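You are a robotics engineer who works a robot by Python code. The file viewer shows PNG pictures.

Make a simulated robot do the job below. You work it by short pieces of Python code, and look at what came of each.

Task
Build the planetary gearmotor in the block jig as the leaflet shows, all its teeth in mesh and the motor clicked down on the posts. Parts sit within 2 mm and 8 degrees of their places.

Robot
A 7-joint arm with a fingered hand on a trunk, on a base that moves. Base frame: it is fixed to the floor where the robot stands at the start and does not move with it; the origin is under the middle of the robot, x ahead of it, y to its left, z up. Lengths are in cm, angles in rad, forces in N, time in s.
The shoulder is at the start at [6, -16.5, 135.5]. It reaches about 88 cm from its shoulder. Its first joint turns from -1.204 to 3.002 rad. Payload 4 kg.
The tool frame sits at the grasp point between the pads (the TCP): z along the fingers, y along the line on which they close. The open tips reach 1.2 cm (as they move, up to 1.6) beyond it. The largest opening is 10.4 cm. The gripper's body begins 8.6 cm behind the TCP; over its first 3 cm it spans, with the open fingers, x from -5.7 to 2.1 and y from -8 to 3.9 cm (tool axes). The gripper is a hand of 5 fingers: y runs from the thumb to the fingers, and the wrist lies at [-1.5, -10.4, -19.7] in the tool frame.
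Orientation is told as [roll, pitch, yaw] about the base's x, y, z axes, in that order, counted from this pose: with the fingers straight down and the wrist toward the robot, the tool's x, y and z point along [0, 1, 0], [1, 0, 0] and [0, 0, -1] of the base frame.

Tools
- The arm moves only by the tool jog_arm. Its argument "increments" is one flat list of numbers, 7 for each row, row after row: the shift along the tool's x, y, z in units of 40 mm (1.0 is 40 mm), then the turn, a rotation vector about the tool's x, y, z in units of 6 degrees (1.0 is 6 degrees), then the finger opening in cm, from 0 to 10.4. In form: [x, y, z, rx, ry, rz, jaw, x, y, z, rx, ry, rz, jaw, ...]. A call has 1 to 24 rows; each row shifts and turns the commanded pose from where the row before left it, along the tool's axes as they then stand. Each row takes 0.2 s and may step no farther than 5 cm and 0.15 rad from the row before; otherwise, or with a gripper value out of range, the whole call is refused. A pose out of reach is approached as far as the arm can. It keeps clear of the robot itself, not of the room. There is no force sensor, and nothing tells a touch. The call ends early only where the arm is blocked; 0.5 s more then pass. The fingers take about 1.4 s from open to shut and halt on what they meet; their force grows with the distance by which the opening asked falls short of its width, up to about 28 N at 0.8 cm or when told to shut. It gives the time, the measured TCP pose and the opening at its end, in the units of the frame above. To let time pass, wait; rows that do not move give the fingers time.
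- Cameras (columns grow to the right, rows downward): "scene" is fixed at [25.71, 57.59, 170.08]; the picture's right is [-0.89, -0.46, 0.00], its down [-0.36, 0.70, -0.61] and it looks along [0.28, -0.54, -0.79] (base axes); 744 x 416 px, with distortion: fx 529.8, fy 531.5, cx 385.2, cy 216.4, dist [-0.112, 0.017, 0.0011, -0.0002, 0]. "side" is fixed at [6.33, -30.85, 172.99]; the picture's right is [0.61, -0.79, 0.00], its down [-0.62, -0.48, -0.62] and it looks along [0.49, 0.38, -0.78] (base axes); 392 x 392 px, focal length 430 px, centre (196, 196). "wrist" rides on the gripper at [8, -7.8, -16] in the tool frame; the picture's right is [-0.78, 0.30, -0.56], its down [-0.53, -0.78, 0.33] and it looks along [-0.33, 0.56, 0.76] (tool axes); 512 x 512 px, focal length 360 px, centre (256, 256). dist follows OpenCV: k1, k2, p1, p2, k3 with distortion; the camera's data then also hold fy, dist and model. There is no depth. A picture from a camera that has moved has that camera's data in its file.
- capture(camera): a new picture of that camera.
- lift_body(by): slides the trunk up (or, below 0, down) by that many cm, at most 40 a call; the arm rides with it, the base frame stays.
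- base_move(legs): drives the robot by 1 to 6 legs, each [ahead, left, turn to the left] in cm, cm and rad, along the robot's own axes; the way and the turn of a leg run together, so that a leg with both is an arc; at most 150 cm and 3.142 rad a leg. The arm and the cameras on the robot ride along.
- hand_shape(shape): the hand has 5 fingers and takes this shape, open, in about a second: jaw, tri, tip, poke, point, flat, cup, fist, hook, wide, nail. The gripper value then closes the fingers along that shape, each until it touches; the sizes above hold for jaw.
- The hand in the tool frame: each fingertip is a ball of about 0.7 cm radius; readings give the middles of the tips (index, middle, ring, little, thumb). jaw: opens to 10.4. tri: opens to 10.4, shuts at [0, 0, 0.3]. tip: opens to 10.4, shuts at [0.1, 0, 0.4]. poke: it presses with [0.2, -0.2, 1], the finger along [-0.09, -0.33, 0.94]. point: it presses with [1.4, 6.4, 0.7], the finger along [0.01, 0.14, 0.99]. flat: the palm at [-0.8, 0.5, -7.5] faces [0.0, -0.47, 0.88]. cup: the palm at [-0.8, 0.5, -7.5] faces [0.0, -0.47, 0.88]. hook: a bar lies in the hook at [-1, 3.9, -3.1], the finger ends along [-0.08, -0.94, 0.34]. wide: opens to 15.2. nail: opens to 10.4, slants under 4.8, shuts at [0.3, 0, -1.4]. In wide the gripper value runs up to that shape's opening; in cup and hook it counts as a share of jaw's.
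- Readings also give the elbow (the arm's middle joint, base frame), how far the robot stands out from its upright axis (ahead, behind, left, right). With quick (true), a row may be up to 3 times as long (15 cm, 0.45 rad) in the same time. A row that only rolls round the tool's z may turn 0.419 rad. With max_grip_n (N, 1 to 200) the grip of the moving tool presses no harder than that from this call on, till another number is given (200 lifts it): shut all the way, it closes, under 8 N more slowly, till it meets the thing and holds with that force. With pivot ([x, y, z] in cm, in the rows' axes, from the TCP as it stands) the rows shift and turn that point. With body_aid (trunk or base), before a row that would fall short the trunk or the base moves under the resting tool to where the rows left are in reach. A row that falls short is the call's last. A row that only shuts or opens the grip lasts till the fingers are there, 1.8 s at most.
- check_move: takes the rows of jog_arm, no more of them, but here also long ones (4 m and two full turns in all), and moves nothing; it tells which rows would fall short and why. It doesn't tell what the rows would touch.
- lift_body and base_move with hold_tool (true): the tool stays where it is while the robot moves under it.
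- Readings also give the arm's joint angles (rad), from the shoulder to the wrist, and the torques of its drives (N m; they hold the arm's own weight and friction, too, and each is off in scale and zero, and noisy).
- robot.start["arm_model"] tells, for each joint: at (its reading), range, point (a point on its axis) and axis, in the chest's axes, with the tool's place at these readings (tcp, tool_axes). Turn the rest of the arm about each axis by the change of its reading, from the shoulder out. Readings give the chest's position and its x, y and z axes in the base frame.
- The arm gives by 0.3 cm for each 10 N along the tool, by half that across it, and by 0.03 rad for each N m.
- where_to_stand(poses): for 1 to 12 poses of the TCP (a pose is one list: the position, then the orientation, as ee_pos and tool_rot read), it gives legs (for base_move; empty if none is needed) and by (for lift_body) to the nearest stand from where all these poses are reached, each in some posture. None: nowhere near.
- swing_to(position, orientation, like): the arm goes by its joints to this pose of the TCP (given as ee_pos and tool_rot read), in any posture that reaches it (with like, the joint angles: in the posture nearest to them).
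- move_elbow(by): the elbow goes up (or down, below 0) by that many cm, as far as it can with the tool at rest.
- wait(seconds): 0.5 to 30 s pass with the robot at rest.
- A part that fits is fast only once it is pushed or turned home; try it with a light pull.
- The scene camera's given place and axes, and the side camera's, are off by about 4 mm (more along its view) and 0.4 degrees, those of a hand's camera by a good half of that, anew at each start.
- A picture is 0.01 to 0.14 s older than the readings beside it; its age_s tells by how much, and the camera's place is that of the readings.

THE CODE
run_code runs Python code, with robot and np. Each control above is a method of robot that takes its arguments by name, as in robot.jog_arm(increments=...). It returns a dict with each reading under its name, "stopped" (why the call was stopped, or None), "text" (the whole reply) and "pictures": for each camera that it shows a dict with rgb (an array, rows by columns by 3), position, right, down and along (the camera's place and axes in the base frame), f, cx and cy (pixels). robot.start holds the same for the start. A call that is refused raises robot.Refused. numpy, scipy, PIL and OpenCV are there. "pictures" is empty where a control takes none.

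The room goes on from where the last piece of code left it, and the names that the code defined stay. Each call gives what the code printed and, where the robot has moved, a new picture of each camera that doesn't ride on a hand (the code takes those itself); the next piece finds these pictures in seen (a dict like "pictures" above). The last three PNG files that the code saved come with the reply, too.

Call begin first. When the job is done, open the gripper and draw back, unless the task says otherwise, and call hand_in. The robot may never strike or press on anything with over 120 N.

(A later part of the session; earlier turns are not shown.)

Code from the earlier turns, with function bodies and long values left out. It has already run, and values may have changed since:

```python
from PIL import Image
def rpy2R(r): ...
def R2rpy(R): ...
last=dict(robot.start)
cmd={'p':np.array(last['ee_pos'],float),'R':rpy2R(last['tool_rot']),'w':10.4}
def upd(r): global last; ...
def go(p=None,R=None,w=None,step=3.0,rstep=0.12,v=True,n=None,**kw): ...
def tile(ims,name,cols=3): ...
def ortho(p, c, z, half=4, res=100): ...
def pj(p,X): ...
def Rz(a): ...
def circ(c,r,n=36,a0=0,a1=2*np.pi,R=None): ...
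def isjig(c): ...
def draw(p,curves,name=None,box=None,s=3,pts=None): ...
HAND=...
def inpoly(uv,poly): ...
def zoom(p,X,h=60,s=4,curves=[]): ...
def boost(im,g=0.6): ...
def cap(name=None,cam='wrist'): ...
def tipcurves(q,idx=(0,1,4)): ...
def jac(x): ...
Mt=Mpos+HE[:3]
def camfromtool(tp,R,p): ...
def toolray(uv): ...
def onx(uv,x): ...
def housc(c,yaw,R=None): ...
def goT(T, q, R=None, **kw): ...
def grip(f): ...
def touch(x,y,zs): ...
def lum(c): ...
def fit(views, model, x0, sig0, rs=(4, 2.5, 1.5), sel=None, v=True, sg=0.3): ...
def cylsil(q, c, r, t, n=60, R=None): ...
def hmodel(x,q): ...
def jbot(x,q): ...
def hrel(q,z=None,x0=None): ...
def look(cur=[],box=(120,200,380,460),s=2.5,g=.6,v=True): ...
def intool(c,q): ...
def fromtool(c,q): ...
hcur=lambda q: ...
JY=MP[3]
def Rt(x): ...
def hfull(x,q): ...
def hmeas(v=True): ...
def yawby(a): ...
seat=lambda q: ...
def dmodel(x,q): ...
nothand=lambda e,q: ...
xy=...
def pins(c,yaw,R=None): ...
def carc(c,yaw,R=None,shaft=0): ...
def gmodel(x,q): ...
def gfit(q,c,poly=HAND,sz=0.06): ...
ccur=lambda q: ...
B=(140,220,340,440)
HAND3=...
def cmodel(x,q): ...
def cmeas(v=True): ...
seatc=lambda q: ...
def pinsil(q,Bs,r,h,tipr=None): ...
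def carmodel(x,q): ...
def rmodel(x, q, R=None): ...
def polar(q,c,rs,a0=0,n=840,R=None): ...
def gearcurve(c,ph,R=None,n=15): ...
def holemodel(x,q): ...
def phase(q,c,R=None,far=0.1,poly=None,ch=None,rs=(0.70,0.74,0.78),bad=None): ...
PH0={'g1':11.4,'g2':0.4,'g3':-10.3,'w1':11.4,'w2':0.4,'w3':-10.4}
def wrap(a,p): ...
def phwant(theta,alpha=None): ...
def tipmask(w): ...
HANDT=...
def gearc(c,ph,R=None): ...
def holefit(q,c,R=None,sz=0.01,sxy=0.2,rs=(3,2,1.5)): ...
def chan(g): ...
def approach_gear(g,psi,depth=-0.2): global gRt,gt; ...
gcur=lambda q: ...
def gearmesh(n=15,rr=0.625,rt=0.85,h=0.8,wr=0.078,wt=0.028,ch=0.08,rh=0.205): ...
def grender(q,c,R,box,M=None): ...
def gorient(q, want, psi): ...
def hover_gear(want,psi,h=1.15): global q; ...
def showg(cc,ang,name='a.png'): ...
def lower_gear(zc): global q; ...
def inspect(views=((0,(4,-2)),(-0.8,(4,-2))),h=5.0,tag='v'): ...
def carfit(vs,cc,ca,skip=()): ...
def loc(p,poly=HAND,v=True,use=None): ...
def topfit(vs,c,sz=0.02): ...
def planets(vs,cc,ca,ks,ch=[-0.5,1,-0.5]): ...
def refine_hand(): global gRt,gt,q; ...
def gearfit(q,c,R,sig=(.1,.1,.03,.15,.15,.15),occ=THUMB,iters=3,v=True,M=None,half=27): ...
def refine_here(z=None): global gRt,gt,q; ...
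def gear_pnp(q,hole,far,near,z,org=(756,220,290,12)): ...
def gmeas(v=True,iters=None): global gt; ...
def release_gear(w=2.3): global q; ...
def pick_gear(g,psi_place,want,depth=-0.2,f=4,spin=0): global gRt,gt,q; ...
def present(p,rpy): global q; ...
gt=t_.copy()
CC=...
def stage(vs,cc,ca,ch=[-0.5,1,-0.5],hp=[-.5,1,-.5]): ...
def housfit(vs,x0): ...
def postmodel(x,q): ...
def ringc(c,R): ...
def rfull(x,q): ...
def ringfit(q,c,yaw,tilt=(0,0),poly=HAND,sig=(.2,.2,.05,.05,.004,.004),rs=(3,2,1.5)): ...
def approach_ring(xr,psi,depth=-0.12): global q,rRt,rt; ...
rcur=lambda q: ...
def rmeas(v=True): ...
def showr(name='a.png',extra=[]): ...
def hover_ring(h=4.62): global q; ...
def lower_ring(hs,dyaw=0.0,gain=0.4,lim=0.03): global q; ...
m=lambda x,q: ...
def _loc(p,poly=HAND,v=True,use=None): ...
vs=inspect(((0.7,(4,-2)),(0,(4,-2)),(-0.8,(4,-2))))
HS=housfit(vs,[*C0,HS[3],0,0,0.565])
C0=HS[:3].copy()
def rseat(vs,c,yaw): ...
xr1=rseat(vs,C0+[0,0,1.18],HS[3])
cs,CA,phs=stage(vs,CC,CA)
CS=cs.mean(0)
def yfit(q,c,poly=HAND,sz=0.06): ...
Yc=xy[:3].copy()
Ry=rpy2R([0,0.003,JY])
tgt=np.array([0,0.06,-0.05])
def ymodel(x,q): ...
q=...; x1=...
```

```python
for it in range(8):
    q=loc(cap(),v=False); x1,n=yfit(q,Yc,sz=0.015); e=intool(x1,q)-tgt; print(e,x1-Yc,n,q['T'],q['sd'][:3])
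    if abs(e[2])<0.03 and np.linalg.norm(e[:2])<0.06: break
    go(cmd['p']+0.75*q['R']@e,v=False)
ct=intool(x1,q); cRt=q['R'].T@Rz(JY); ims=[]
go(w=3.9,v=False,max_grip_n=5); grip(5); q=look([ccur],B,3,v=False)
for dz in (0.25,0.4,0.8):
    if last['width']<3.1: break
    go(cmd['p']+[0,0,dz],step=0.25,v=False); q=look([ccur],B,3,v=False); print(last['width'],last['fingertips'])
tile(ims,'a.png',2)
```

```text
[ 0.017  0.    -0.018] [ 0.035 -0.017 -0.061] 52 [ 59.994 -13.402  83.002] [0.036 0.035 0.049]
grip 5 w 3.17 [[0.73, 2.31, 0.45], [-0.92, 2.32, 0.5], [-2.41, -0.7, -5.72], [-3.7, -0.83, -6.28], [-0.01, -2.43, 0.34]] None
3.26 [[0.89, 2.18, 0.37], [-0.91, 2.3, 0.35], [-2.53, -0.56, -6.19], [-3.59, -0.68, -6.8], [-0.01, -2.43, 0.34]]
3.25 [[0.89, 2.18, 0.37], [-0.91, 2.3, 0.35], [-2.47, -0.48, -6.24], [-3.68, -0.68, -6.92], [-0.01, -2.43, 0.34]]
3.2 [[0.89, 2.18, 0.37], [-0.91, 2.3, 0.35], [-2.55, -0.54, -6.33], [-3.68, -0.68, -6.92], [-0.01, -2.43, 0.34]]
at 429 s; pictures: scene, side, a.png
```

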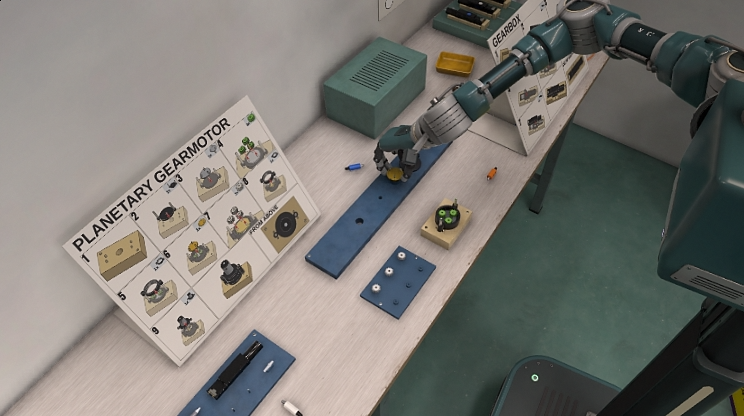

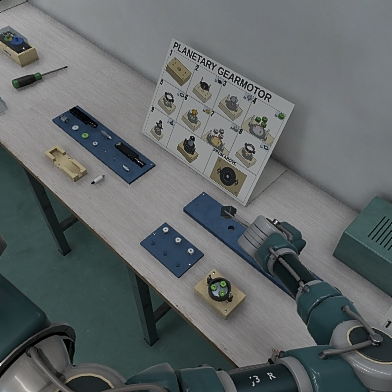

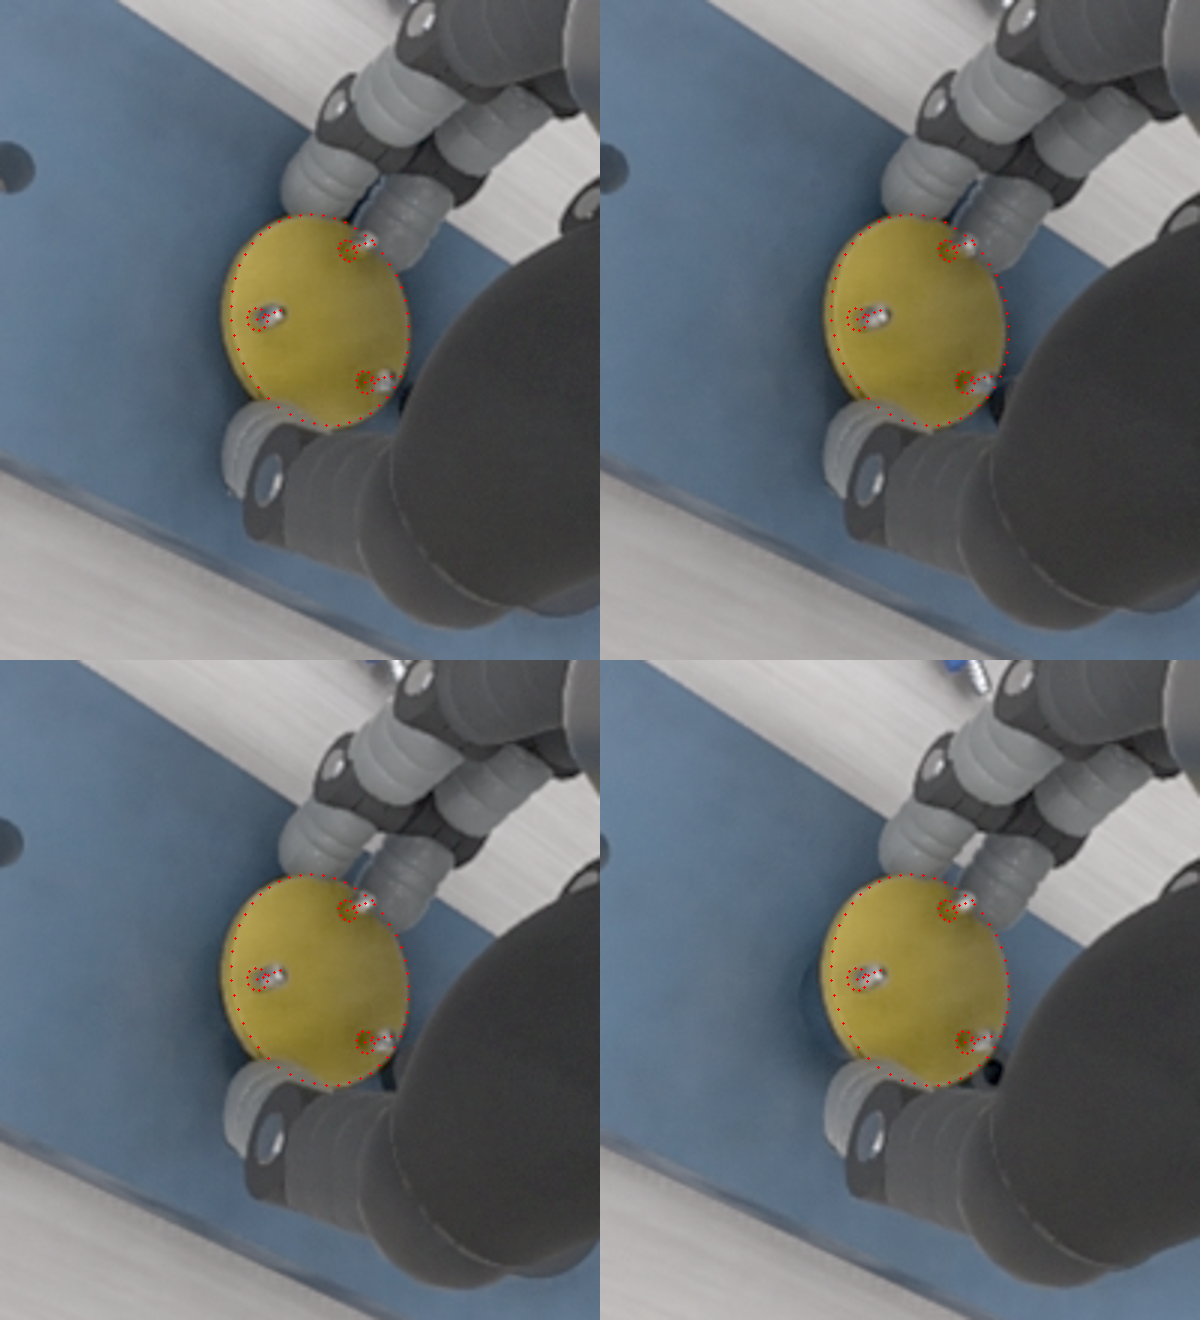

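```python
go(cmd['p']+[0,0,2],step=0.7,v=False); go([53,-14.5,86.6],step=1.5,v=False); print(last['width'])
go([47.0,-17.5,86.5],[0,0.003,np.radians(-15.3)],step=1.5,v=False)
def pinsil2(q,Bs,r,h,z):
    Xs=[];Ns=[];Us=[]
    for b in Bs:
        v=b+z*h/2-q['position']; v/=np.linalg.norm(v); vh=v-z*(v@z); vh/=np.linalg.norm(vh); a=np.cross(z,vh); w=np.cross(a,v); w*=np.sign(w@z)
        for s in(1,-1):
            for t in np.linspace(0.05,h-r,4): Xs.append(b+s*r*a+t*z);Ns.append(s*a);Us.append(vh)
        for t in np.linspace(-1.1,1.1,5):
            n=-vh*np.cos(t)+a*np.sin(t); Xs.append(b+r*n);Ns.append(n);Us.append(z)
            n=w*np.cos(t)+a*np.sin(t); Xs.append(b+(h-r)*z+r*n);Ns.append(n);Us.append(v)
    return np.array(Xs),np.array(Ns),np.array(Us)
YP=np.array([.55,.35,-.76])
def yfull(x,q,rad=None):
    R=Rt(x[3:6]); X,N,U=pinsil2(q,pins(x[:3],0,R),0.2,0.825,R[:,2]); X2,N2,near=cylsil(q,x[:3],x[6],0.32,72,R=R)
    val=np.ones(len(X),bool)
    for k in range(3): val[18*k+8:18*k+18:2]=False; val[18*k]=val[18*k+4]=False
    return np.vstack([X,X2]),np.vstack([N,N2]),np.vstack([np.tile(YP,(len(X),1)),np.tile(-YP,(72,1))]),np.r_[val,np.ones(72,bool)],np.vstack([U,np.tile(R[:,2],(72,1))])
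def ypose(q,sig=(.1,.1,.03,.08,.04,.04,.02),v=True):
    R=q['R']@cRt; yaw=np.arctan2(R[1,0]-R[0,1],R[0,0]+R[1,1])
    x,ob=fit([q],yfull,[*fromtool(ct,q),yaw,-R[1,2],R[0,2],1.83],sig,rs=(2.5,1.5,1.2),sel=lambda e,q:~inpoly(e['uv'],HAND3)&(e['g']>4),v=v); return x,ob
q=loc(cap(),poly=HAND3); xc,ob=ypose(q); print('in tool',intool(xc[:3],q),np.degrees(xc[3]),last['width'])
tile([boost(draw(q,[carc(xc[:3],0,Rt(xc[3:6]))],box=(190,260,310,390),s=6.4,pts=ob[0][1]),.8),boost(draw(q,[],box=(190,260,310,390),s=6.4),.8)],'a.png',2)
```

```text
3.2
loc n 115 T [ 46.846 -17.59   86.502] rpy [ 0.002  0.001 -0.266] T-cmd [-0.154 -0.09   0.002] sd [0.016 0.02  0.025]
fit [ 46.853 -17.515  86.567  -0.265   0.004  -0.009   1.761] n 59 med 0.13 sd [0.012 0.018 0.03  0.007 0.007 0.009 0.006]
in tool [ 0.074 -0.013 -0.064] -15.183422050800065 3.23
at 433 s; pictures: scene, side, a.png
```

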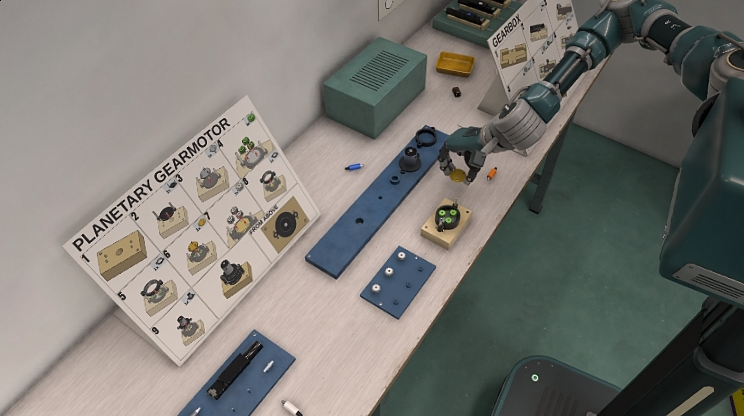

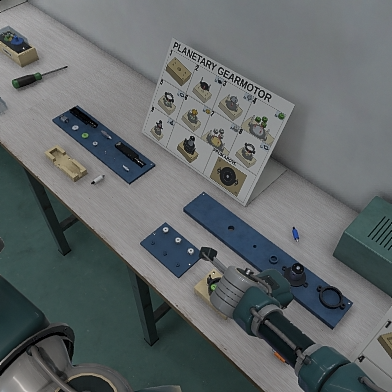

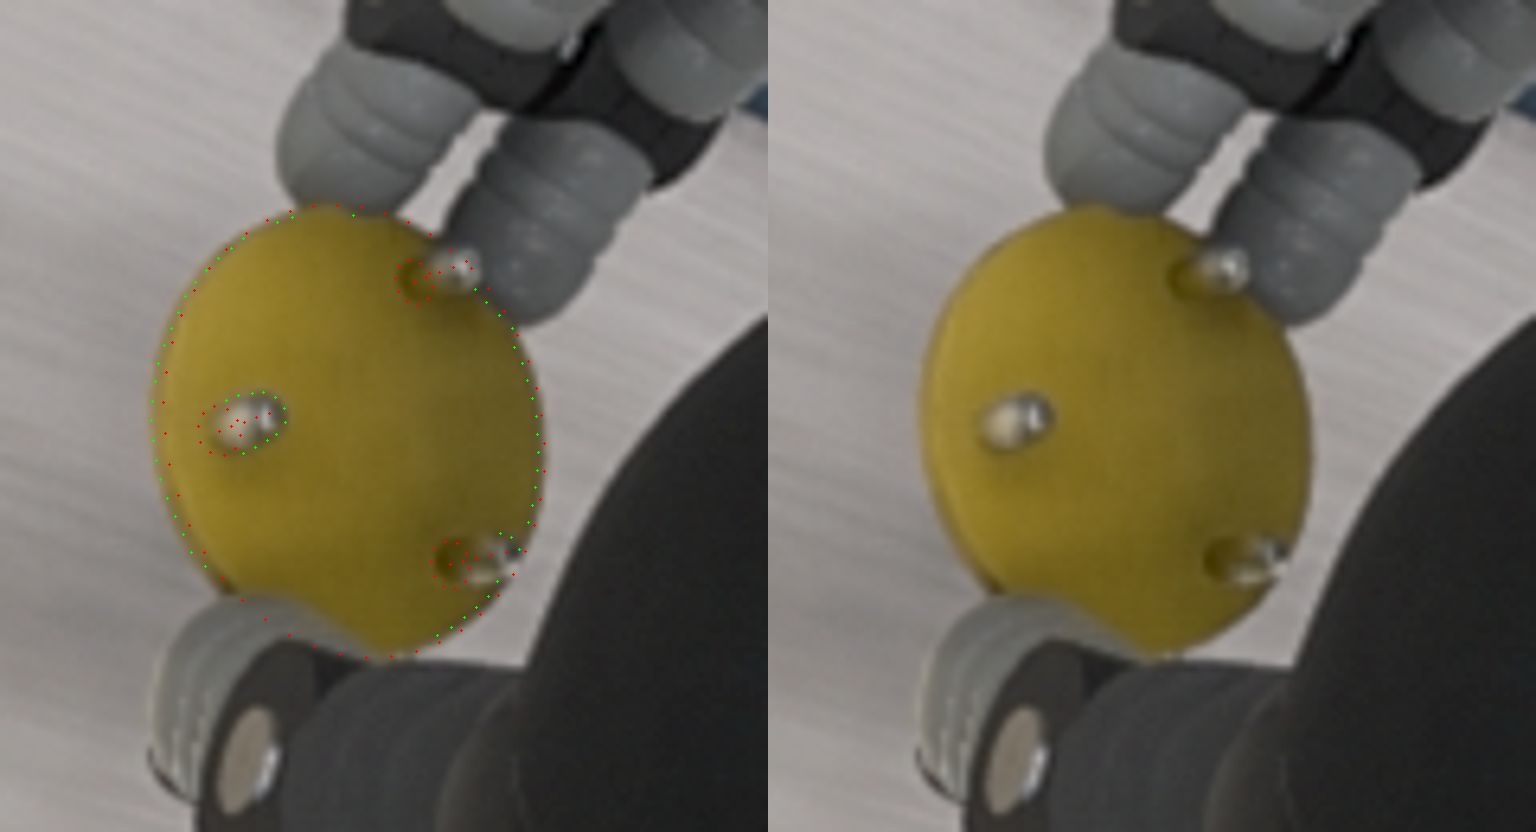

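```python
ct=intool(xc[:3],q); ct=Mt+(ct-Mt)*(-0.085-Mt[2])/(ct[2]-Mt[2]); cRt=q['R'].T@Rt(xc[3:6]); print(ct)
YA=np.radians(-15.3); Rw=Rz(YA)@cRt.T; off=np.array([-0.1,-0.05,-0.1]); YT=np.array([CS[0],CS[1],84.89])
def ymeas(v=True):
    q=loc(cap(),poly=HAND3,v=False); c=fromtool(ct,q); R=q['R']@cRt; x,ob=ypose(q,sig=(.06,.06,.005,.05,.02,.02,.05),v=False)
    q['c']=c; q['x']=x; q['yaw']=np.arctan2(R[1,0]-R[0,1],R[0,0]+R[1,1]); q['ob']=ob[0][1]
    if v: print('off',c-YT,'yaw %.1f'%np.degrees(q['yaw']),'| seen',x[:3]-YT,'%.1f'%np.degrees(x[3]),x[4:],'T',q['T'][2].round(3),'T-cmd',q['T']-q['cp'],'w',last['width'])
    return q
def showy(name='a.png'):
    Image.fromarray(boost(draw(q,[carc(q['x'][:3],0,Rt(q['x'][3:6]))],box=(140,230,340,410),s=5.5,pts=q['ob']),.7)).save(name)
go([cmd['p'][0],cmd['p'][1],89.3],step=1.2,v=False); T=YT+[0,0,1.15]-Rw@ct
go([T[0]-off[0],T[1]-off[1],89.3],Rw,step=1.5,v=False); go(T-off+[0,0,0.5],step=0.7,v=False)
q=ymeas(); goT(T,q,Rw,v=False); q=ymeas()
for it in range(6):
    e=YT+[0,0,1.1]-(q['c']+q['x'][:3])/2
    if np.linalg.norm(e[:2])<0.035: break
    go(cmd['p']+0.75*e,v=False); q=ymeas()
showy()
```

```text
[ 0.085 -0.023 -0.085]
off [-0.215  0.081  1.618] yaw -15.0 | seen [-0.195  0.051  1.618] -13.7 [-0.001 -0.012  1.787] T 86.423 T-cmd [-0.314  0.031 -0.132] w 3.17
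off [0.099 0.05  1.194] yaw -15.5 | seen [ 0.15  -0.041  1.194] -14.8 [-0.03  -0.062  1.828] T 85.999 T-cmd [-0.216  0.081 -0.088] w 3.17
off [ 0.076 -0.008  1.186] yaw -15.6 | seen [ 0.133 -0.11   1.186] -14.6 [-0.039 -0.072  1.835] T 85.991 T-cmd [-0.145  0.026 -0.026] w 3.17
off [-0.051  0.002  1.125] yaw -15.6 | seen [-0.018 -0.067  1.125] -14.8 [-0.013 -0.029  1.815] T 85.93 T-cmd [-0.194 -0.007 -0.022] w 3.17
off [-0.022 -0.015  1.05 ] yaw -15.6 | seen [ 0.017 -0.086  1.05 ] -14.8 [-0.016 -0.038  1.816] T 85.855 T-cmd [-0.191 -0.049 -0.078] w 3.17
off [-0.029  0.075  1.085] yaw -15.6 | seen [ 0.019 -0.015  1.085] -14.8 [-0.031 -0.057  1.822] T 85.89 T-cmd [-0.2    0.003 -0.081] w 3.17
at 441 s; pictures: scene, side, a.png
```

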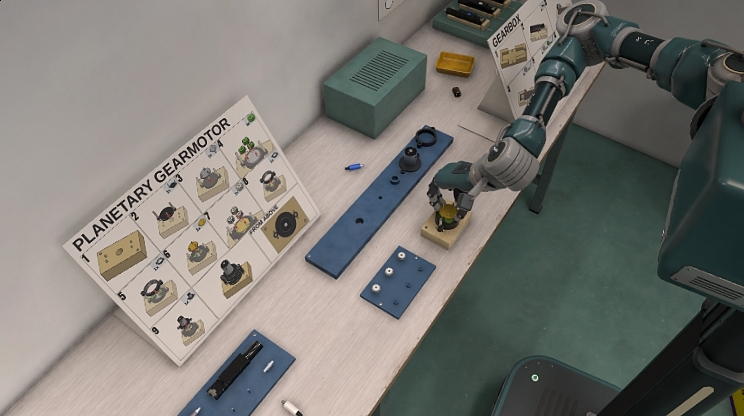

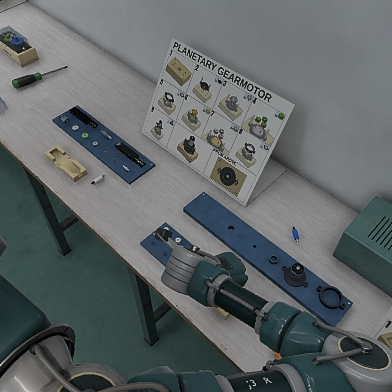

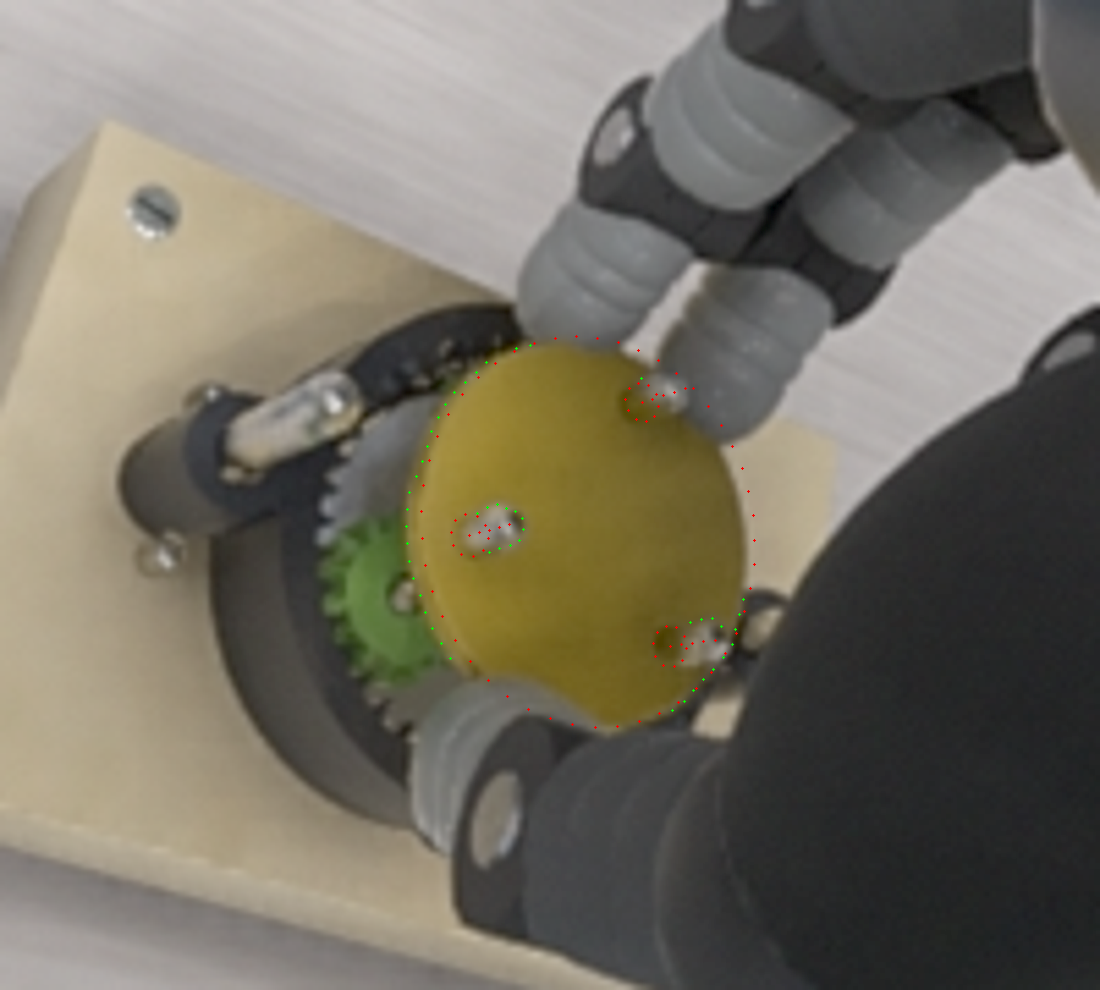

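```python
def isyel(c): return (c[:,0]-c[:,2]>0.42*c[:,0])&(c[:,0]>c[:,1])&(c[:,0]>50)
def ymeas(v=True):
    q=loc(cap(),poly=HAND3,v=False); c=fromtool(ct,q); R=q['R']@cRt
    m=lambda x,q:(lambda X,N,near:(X,N,None,np.ones(len(X),bool)))(*cylsil(q,x[:3],x[3],0.32,72,R=R))
    x,ob=fit([q],m,[*c,1.82],[.08,.08,.003,.02],rs=(2.5,1.5),sel=lambda e,q:~inpoly(e['uv'],HAND3)&(e['g']>4),v=False)
    q['c']=x[:3]; q['yaw']=np.arctan2(R[1,0]-R[0,1],R[0,0]+R[1,1]); q['ob']=ob[0][1]; q['x']=np.r_[x[:3],q['yaw'],-R[1,2],R[0,2]]
    if v: print('seen',x[:3]-YT,'yaw %.1f'%np.degrees(q['yaw']),'shift',intool(x[:3],q)-ct,'r %.3f'%x[3],len(q['ob']),'T',q['T'][2].round(3),'T-cmd',q['T']-q['cp'],'w',last['width'])
    return q
q=ymeas()
for it in range(6):
    e=YT+[0,0,1.0]-q['c']
    if np.linalg.norm(e[:2])<0.03: break
    go(cmd['p']+0.75*e,v=False); q=ymeas()
for k in range(4):
    e=YT-q['c']; e[:2]*=0.6; e[2]=max(85.57-q['T'][2],-0.16)
    if e[2]>-0.035: break
    go(cmd['p']+e,v=False); q=ymeas()
    if (q['T']-q['cp'])[2]>0.07: print('resistance'); break
showy()
```

```text
seen [-0.027  0.017  1.087] yaw -15.6 shift [-0.056  0.02  -0.   ] r 1.817 39 T 85.892 T-cmd [-0.202  0.004 -0.078] w 3.17
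seen [ 0.007 -0.029  1.013] yaw -15.6 shift [-0.059  0.012  0.   ] r 1.819 40 T 85.818 T-cmd [-0.18  -0.028 -0.087] w 3.18
seen [0.01  0.053 0.885] yaw -15.6 shift [-0.049  0.023 -0.   ] r 1.832 39 T 85.69 T-cmd [-0.186  0.03  -0.055] w 3.13
seen [0.006 0.011 0.837] yaw -15.6 shift [-0.057  0.04  -0.   ] r 1.818 38 T 85.642 T-cmd [-0.198  0.032  0.016] w 3.14
seen [-0.025 -0.004  0.853] yaw -15.6 shift [-0.062  0.025 -0.   ] r 1.808 37 T 85.657 T-cmd [-0.211  0.025  0.104] w 3.14
resistance
at 443 s; pictures: scene, side, a.png
```

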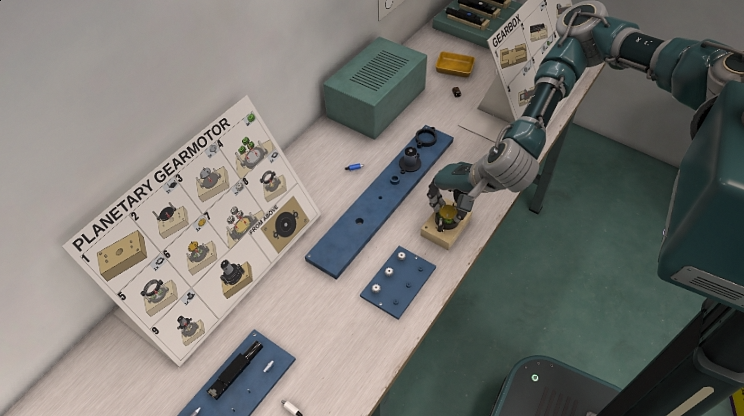

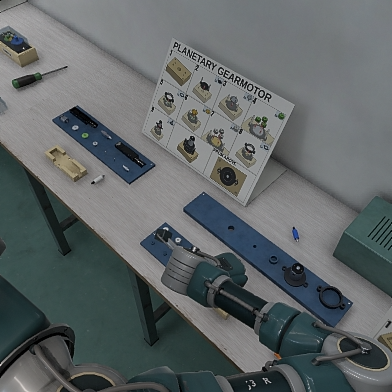

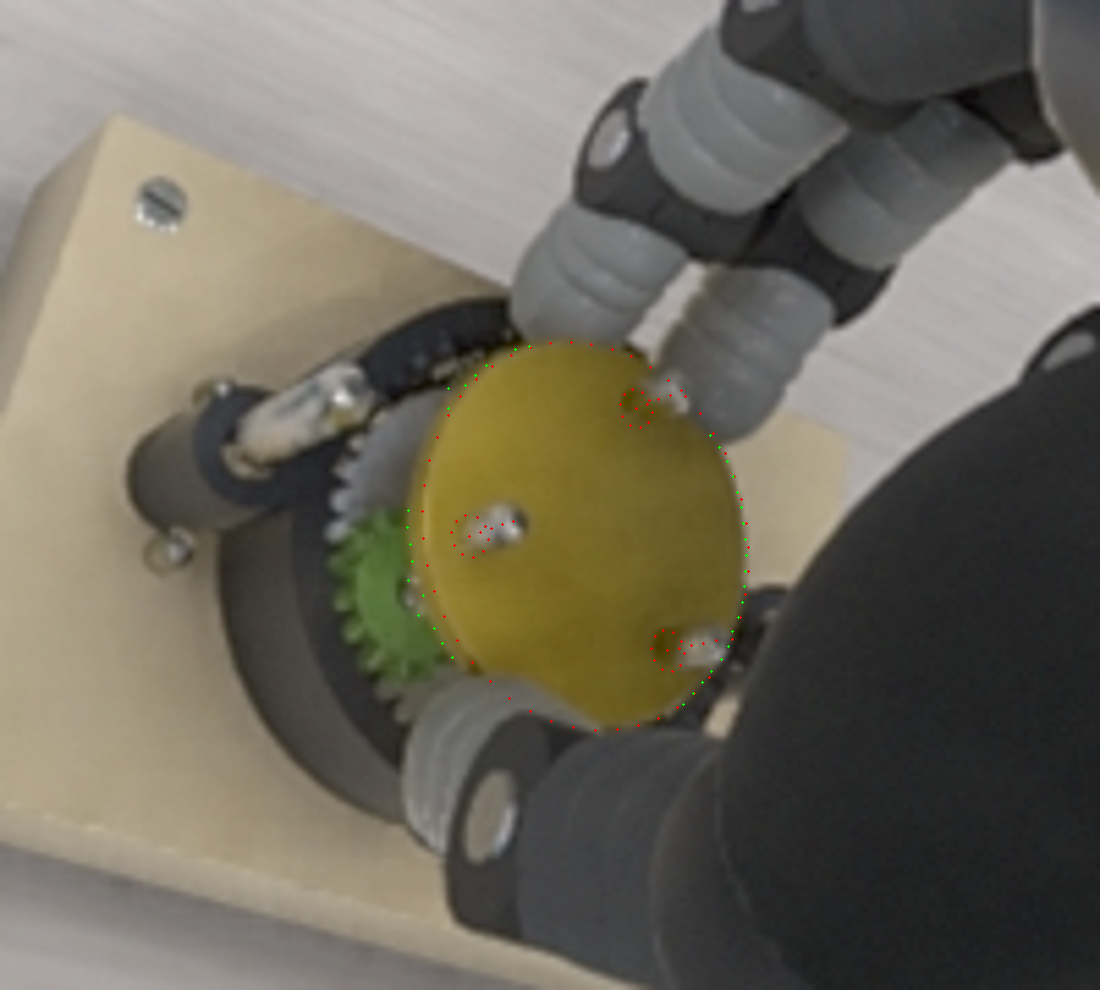

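```python
go(cmd['p']+[0.01,0,0.08],v=False); q=ymeas()
ims=[]; seaty=lambda q: carc(YT,YA); YB=(140,230,340,410)
if np.linalg.norm((q['c']-YT)[:2])<0.06:
    for w in (3.55,3.9,4.6):
        go(w=w,v=False); q=look([seaty],YB,3.6,v=False); print(last['width'])
    tile(ims,'a.png',2)
```

```text
seen [-0.036 -0.018  0.846] yaw -15.5 shift [-0.069  0.023 -0.   ] r 1.798 41 T 85.651 T-cmd [-0.227  0.018  0.018] w 3.14
3.46
3.81
4.42
at 446 s; pictures: scene, side, a.png
```

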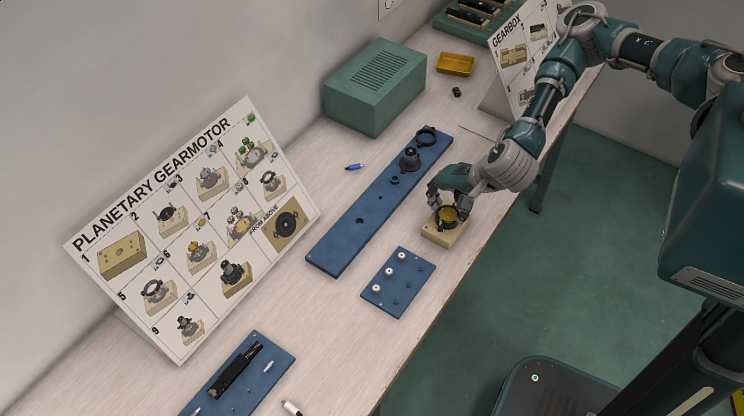

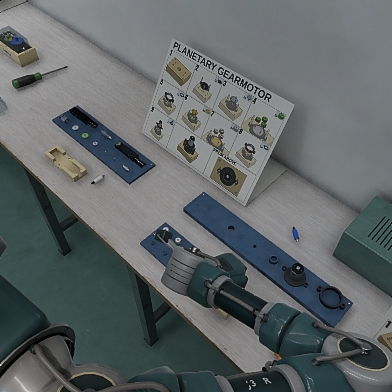

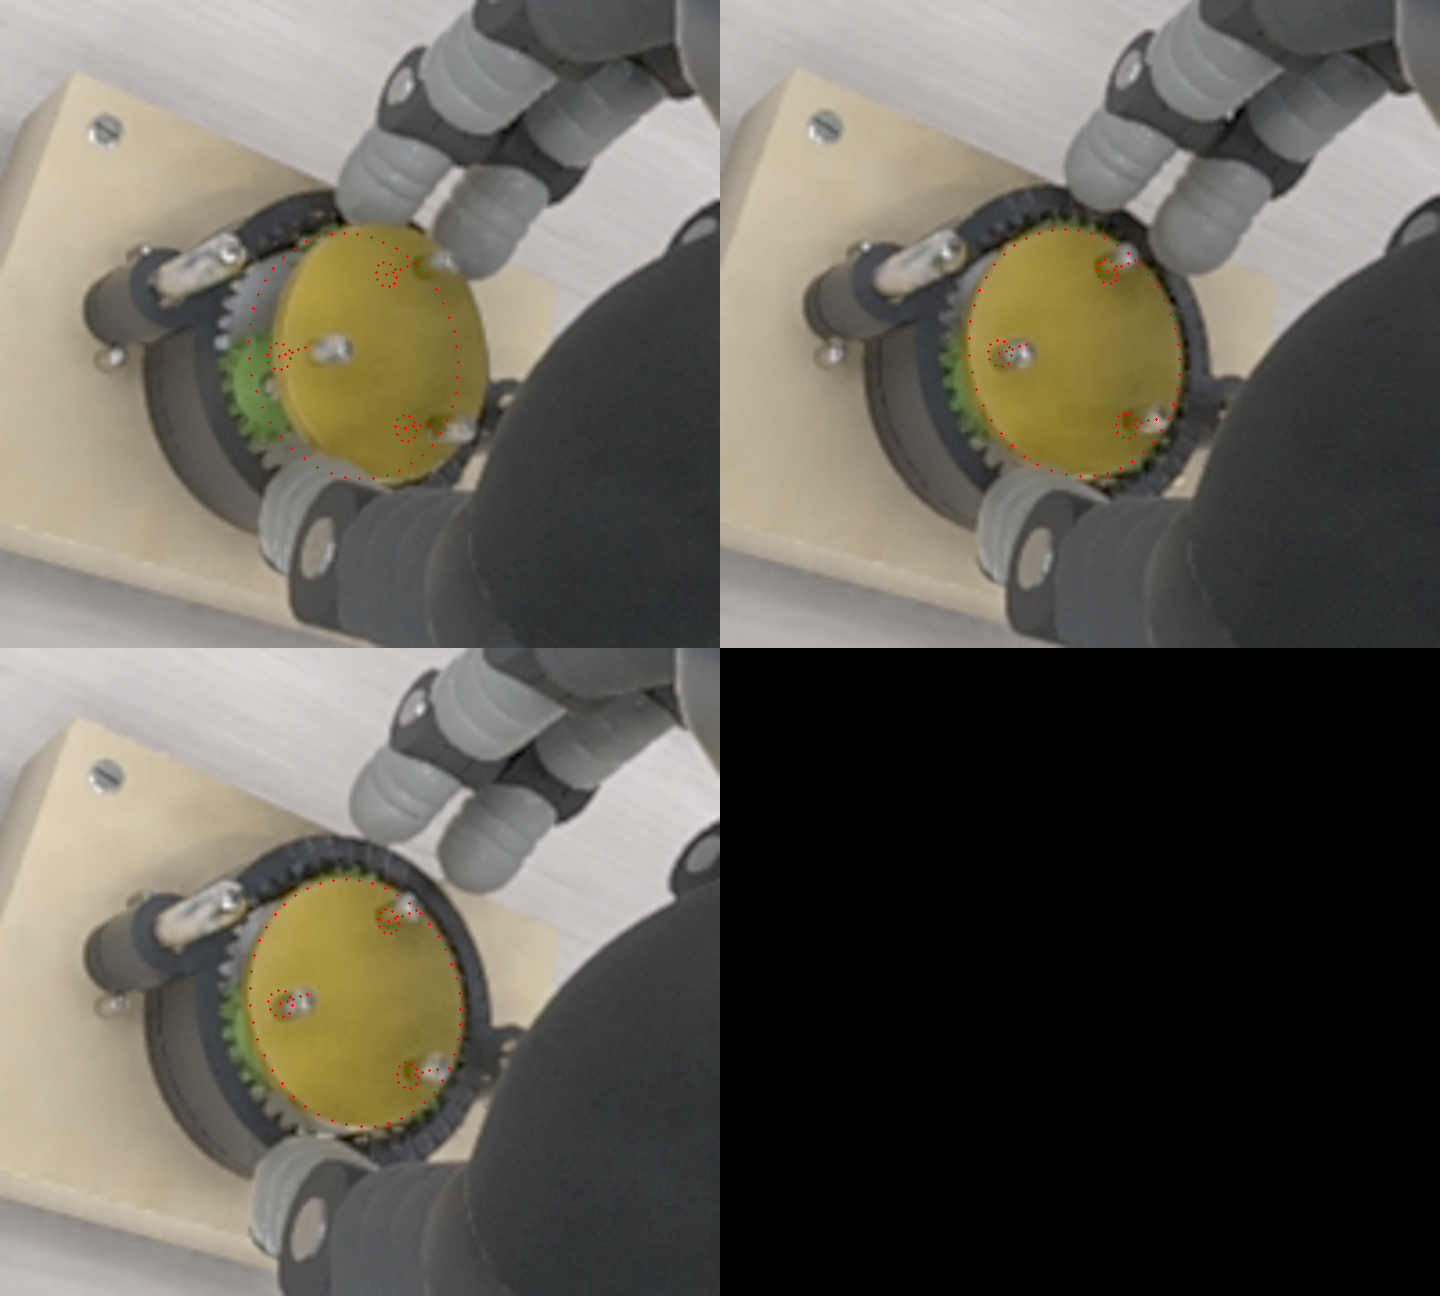

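```python
go(cmd['p']+[0,0,1.2],step=0.4,v=False); go([cmd['p'][0],cmd['p'][1],89.3],step=1,v=False)
vs=inspect(((-0.8,(4,-2)),(0,(4,-2)),(0.7,(4,-2))),h=5.5)
HS=housfit(vs,[*C0,HS[3],0,0,0.565]); C0=HS[:3].copy(); C0[2]=83.40
xr1=rseat(vs,C0+[0,0,1.18],HS[3]); print(xr1[:3]-C0)
def yseat(vs,c,a,skip=()):
    def m(x,q):
        X,N,pol,val,U=yfull(x,q); val=val.copy(); pol=pol.copy(); pol[:54]=np.array([.65,.6,-.2])
        for k in range(3): val[18*k:18*k+18]=k not in skip
        for k in skip:
            pc=pins(x[:3],x[3])[k]; uv=pj(q,X)
            for dz in(0,0.8): val&=np.linalg.norm(uv-pj(q,pc+[0,0,dz]),axis=1)>q['f']*0.95/np.linalg.norm(pc-q['position'])*1.2
        return X,N,pol,val,U
    x,ob=fit(vs,m,[*c,a,0,0,1.83],[.1,.1,.15,.1,.03,.03,.03],rs=(2.5,1.5,1.2),sel=nothand); return x,ob
xy2,ob=yseat(vs,YT,YA); print(xy2[:3]-C0,np.degrees(xy2[3]))
tile([boost(draw(q,[carc(xy2[:3],0,Rt(xy2[3:6]))],box=list(np.r_[pj(q,YT)[0]-56,pj(q,YT)[0]+56]),s=4.5,pts=o[1]),.7) for q,o in zip(vs,ob)],'a.png')
```

```text
fit [45.014 -7.991 83.4    1.468 -0.    -0.     0.561] n 92 med 0.12 sd [0.004 0.004 0.017 0.002 0.004 0.004 0.005]
fit [45.037 -8.036 84.573  1.468  0.002 -0.001] n 80 med 0.06 sd [0.007 0.01  0.013 0.01  0.011 0.01 ]
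[ 0.023 -0.045  1.173]
fit [44.992 -7.987 84.984 -0.2    0.007  0.003  1.838] n 374 med 0.14 sd [0.003 0.002 0.01  0.002 0.004 0.004 0.002]
[-0.022  0.004  1.584] -11.478710803614488
at 453 s; pictures: scene, side, a.png
```

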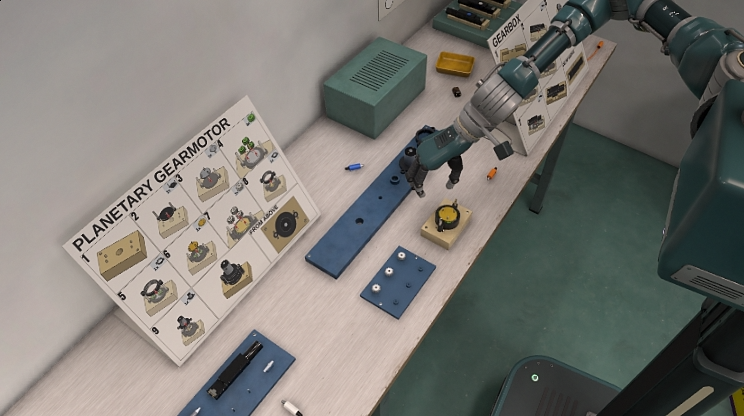

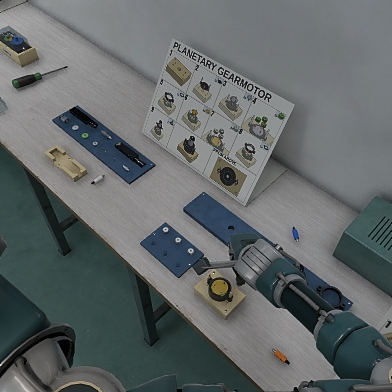

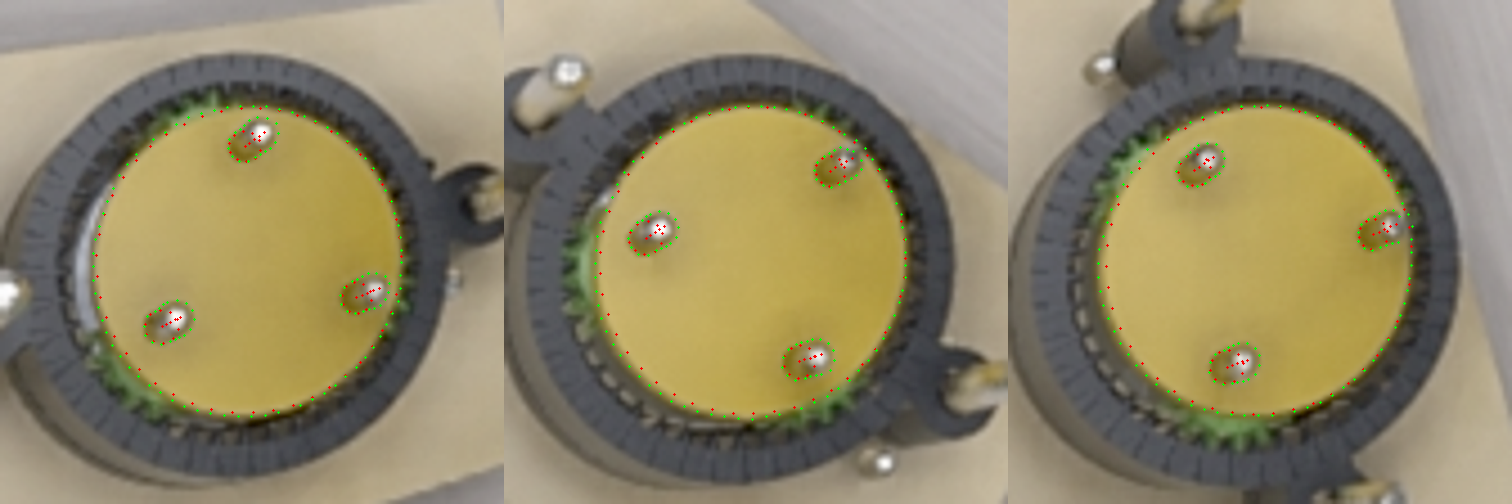

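```python
import inspect as _insp
from PIL import Image
for c,n in (('scene','a.png'),('side','b.png'),('wrist','c.png')):
    r=robot.capture(camera=c); im=r['pictures'][c]['rgb']; Image.fromarray(np.asarray(im,np.uint8)).resize((im.shape[1]*2,im.shape[0]*2),Image.LANCZOS).save(n)
```

```text
at 453 s; pictures: a.png, b.png, c.png
```

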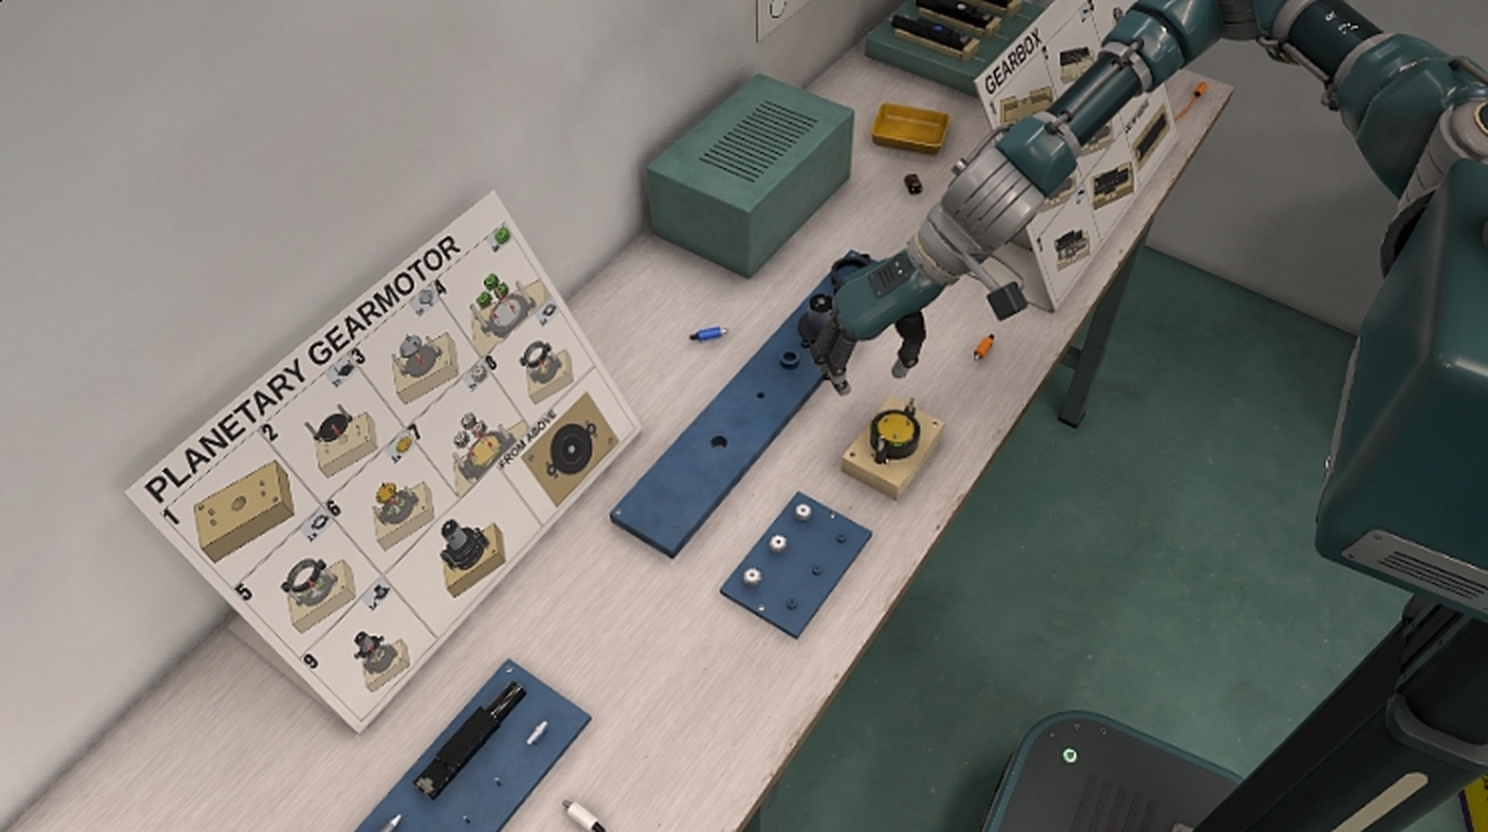

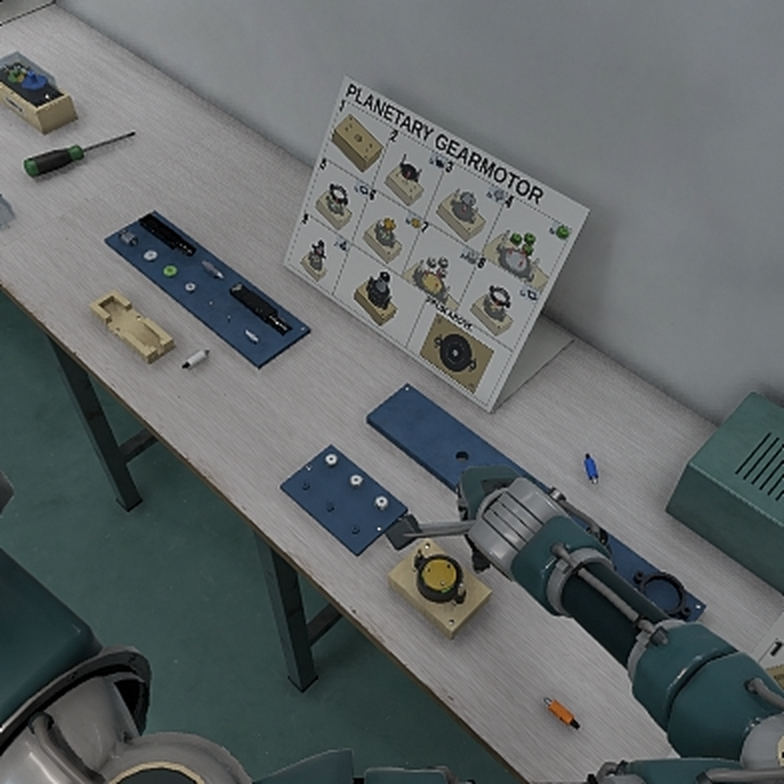

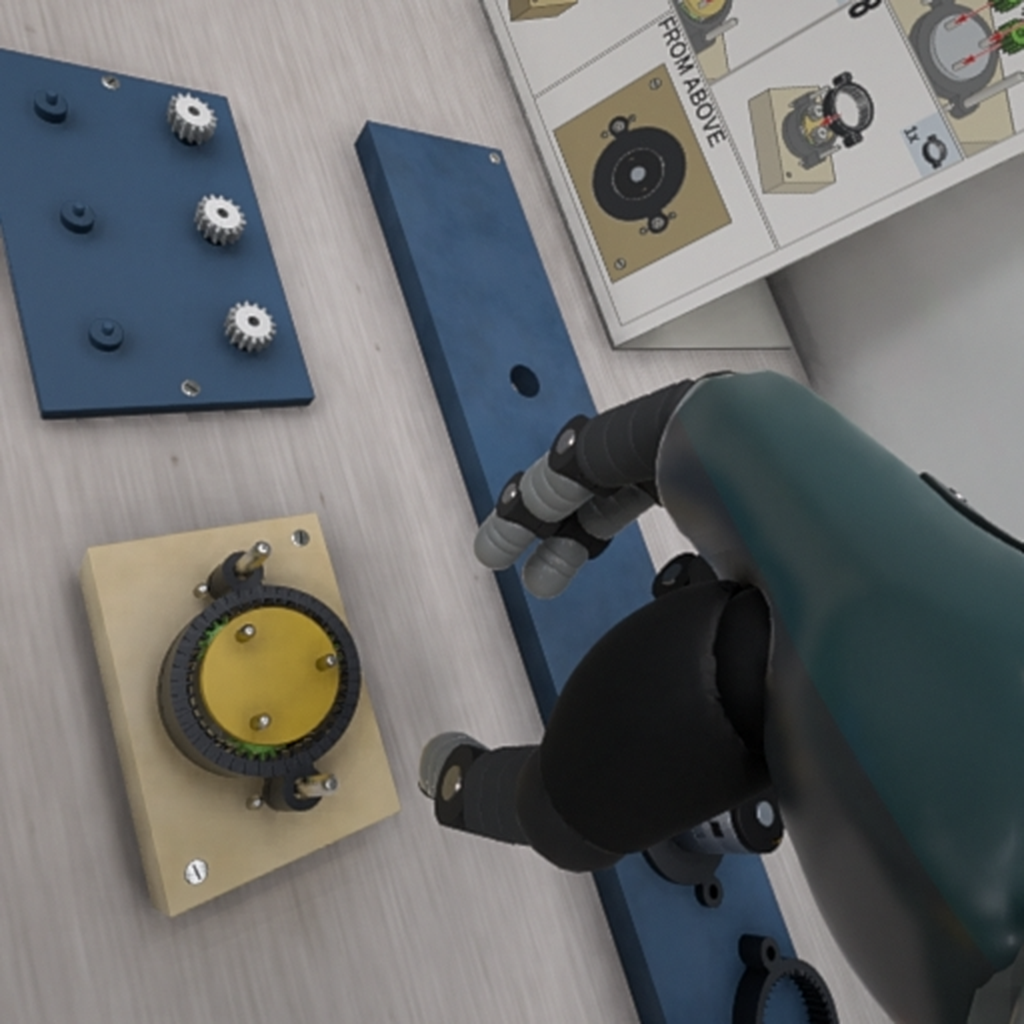

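```python
go([48.5,-3,90.5],[0,0,0.2],v=False)
r=robot.hand_shape(shape='tip'); upd(r); print(r['text'][:400]); cmd['w']=10.4
go(w=2.9,v=False)
CC=xy2[:3].copy(); CA=xy2[3]; PIN=pins(CC,CA)[0]; want=phwant(CA); print('want',want,PIN)
q=approach_gear('w3',np.radians(-11.5-wrap(want-PH0['w3']-5,24)),-0.2)
Image.fromarray(boost(draw(q,[gearc(fromtool(gt,q),np.radians(PH0['w3']))],box=(170,250,310,390),s=6),.9)).save('a.png')
print(phase(q,fromtool(gt,q),ch=[1,0,0],poly=HANDT))
```

```text
time_s: 455.9
ee_pos: [48.5, -2.91, 90.31]
tool_rot: [0.0, -0.002, 0.199]
width: 9.05
shape: tip
fingertips: [[0.09, 5.88, 0.23], [-0.88, -0.44, -4.39], [-2.5, -0.65, -5.58], [-3.67, -0.77, -6.21], [0.01, -6.03, 0.07]]
joint angles: [1.358, 0.684, -1.845, 2.068, 0.545, -1.169, 1.489]
joint torques: [14.53, 0.35, 6.88, 1.12, -0.64, 0.03, 0.12]
elbow: [32.79, -36.51, 119.24]
trunk travel left (down,
want 4.097317151119455 [46.315 -8.256 84.984]
err [0.012 0.157 0.124] seen [-0.007 -0.012  0.   ] 20 [-0.002 -0.002 -0.364]
err [-0.024 -0.022  0.087] seen [-0.007 -0.011  0.   ] 20 [-0.002 -0.002 -0.364]
err [-0.132  0.022 -0.04 ] seen [-0.013 -0.013  0.   ] 20 [-0.002 -0.002 -0.363]
err [ 0.008 -0.017  0.011] seen [-0.008 -0.019  0.   ] 20 [-0.002 -0.002 -0.364]
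(np.float64(-0.208608621957384), np.float64(33.52109579480838))
at 463 s; pictures: scene, side, a.png
```

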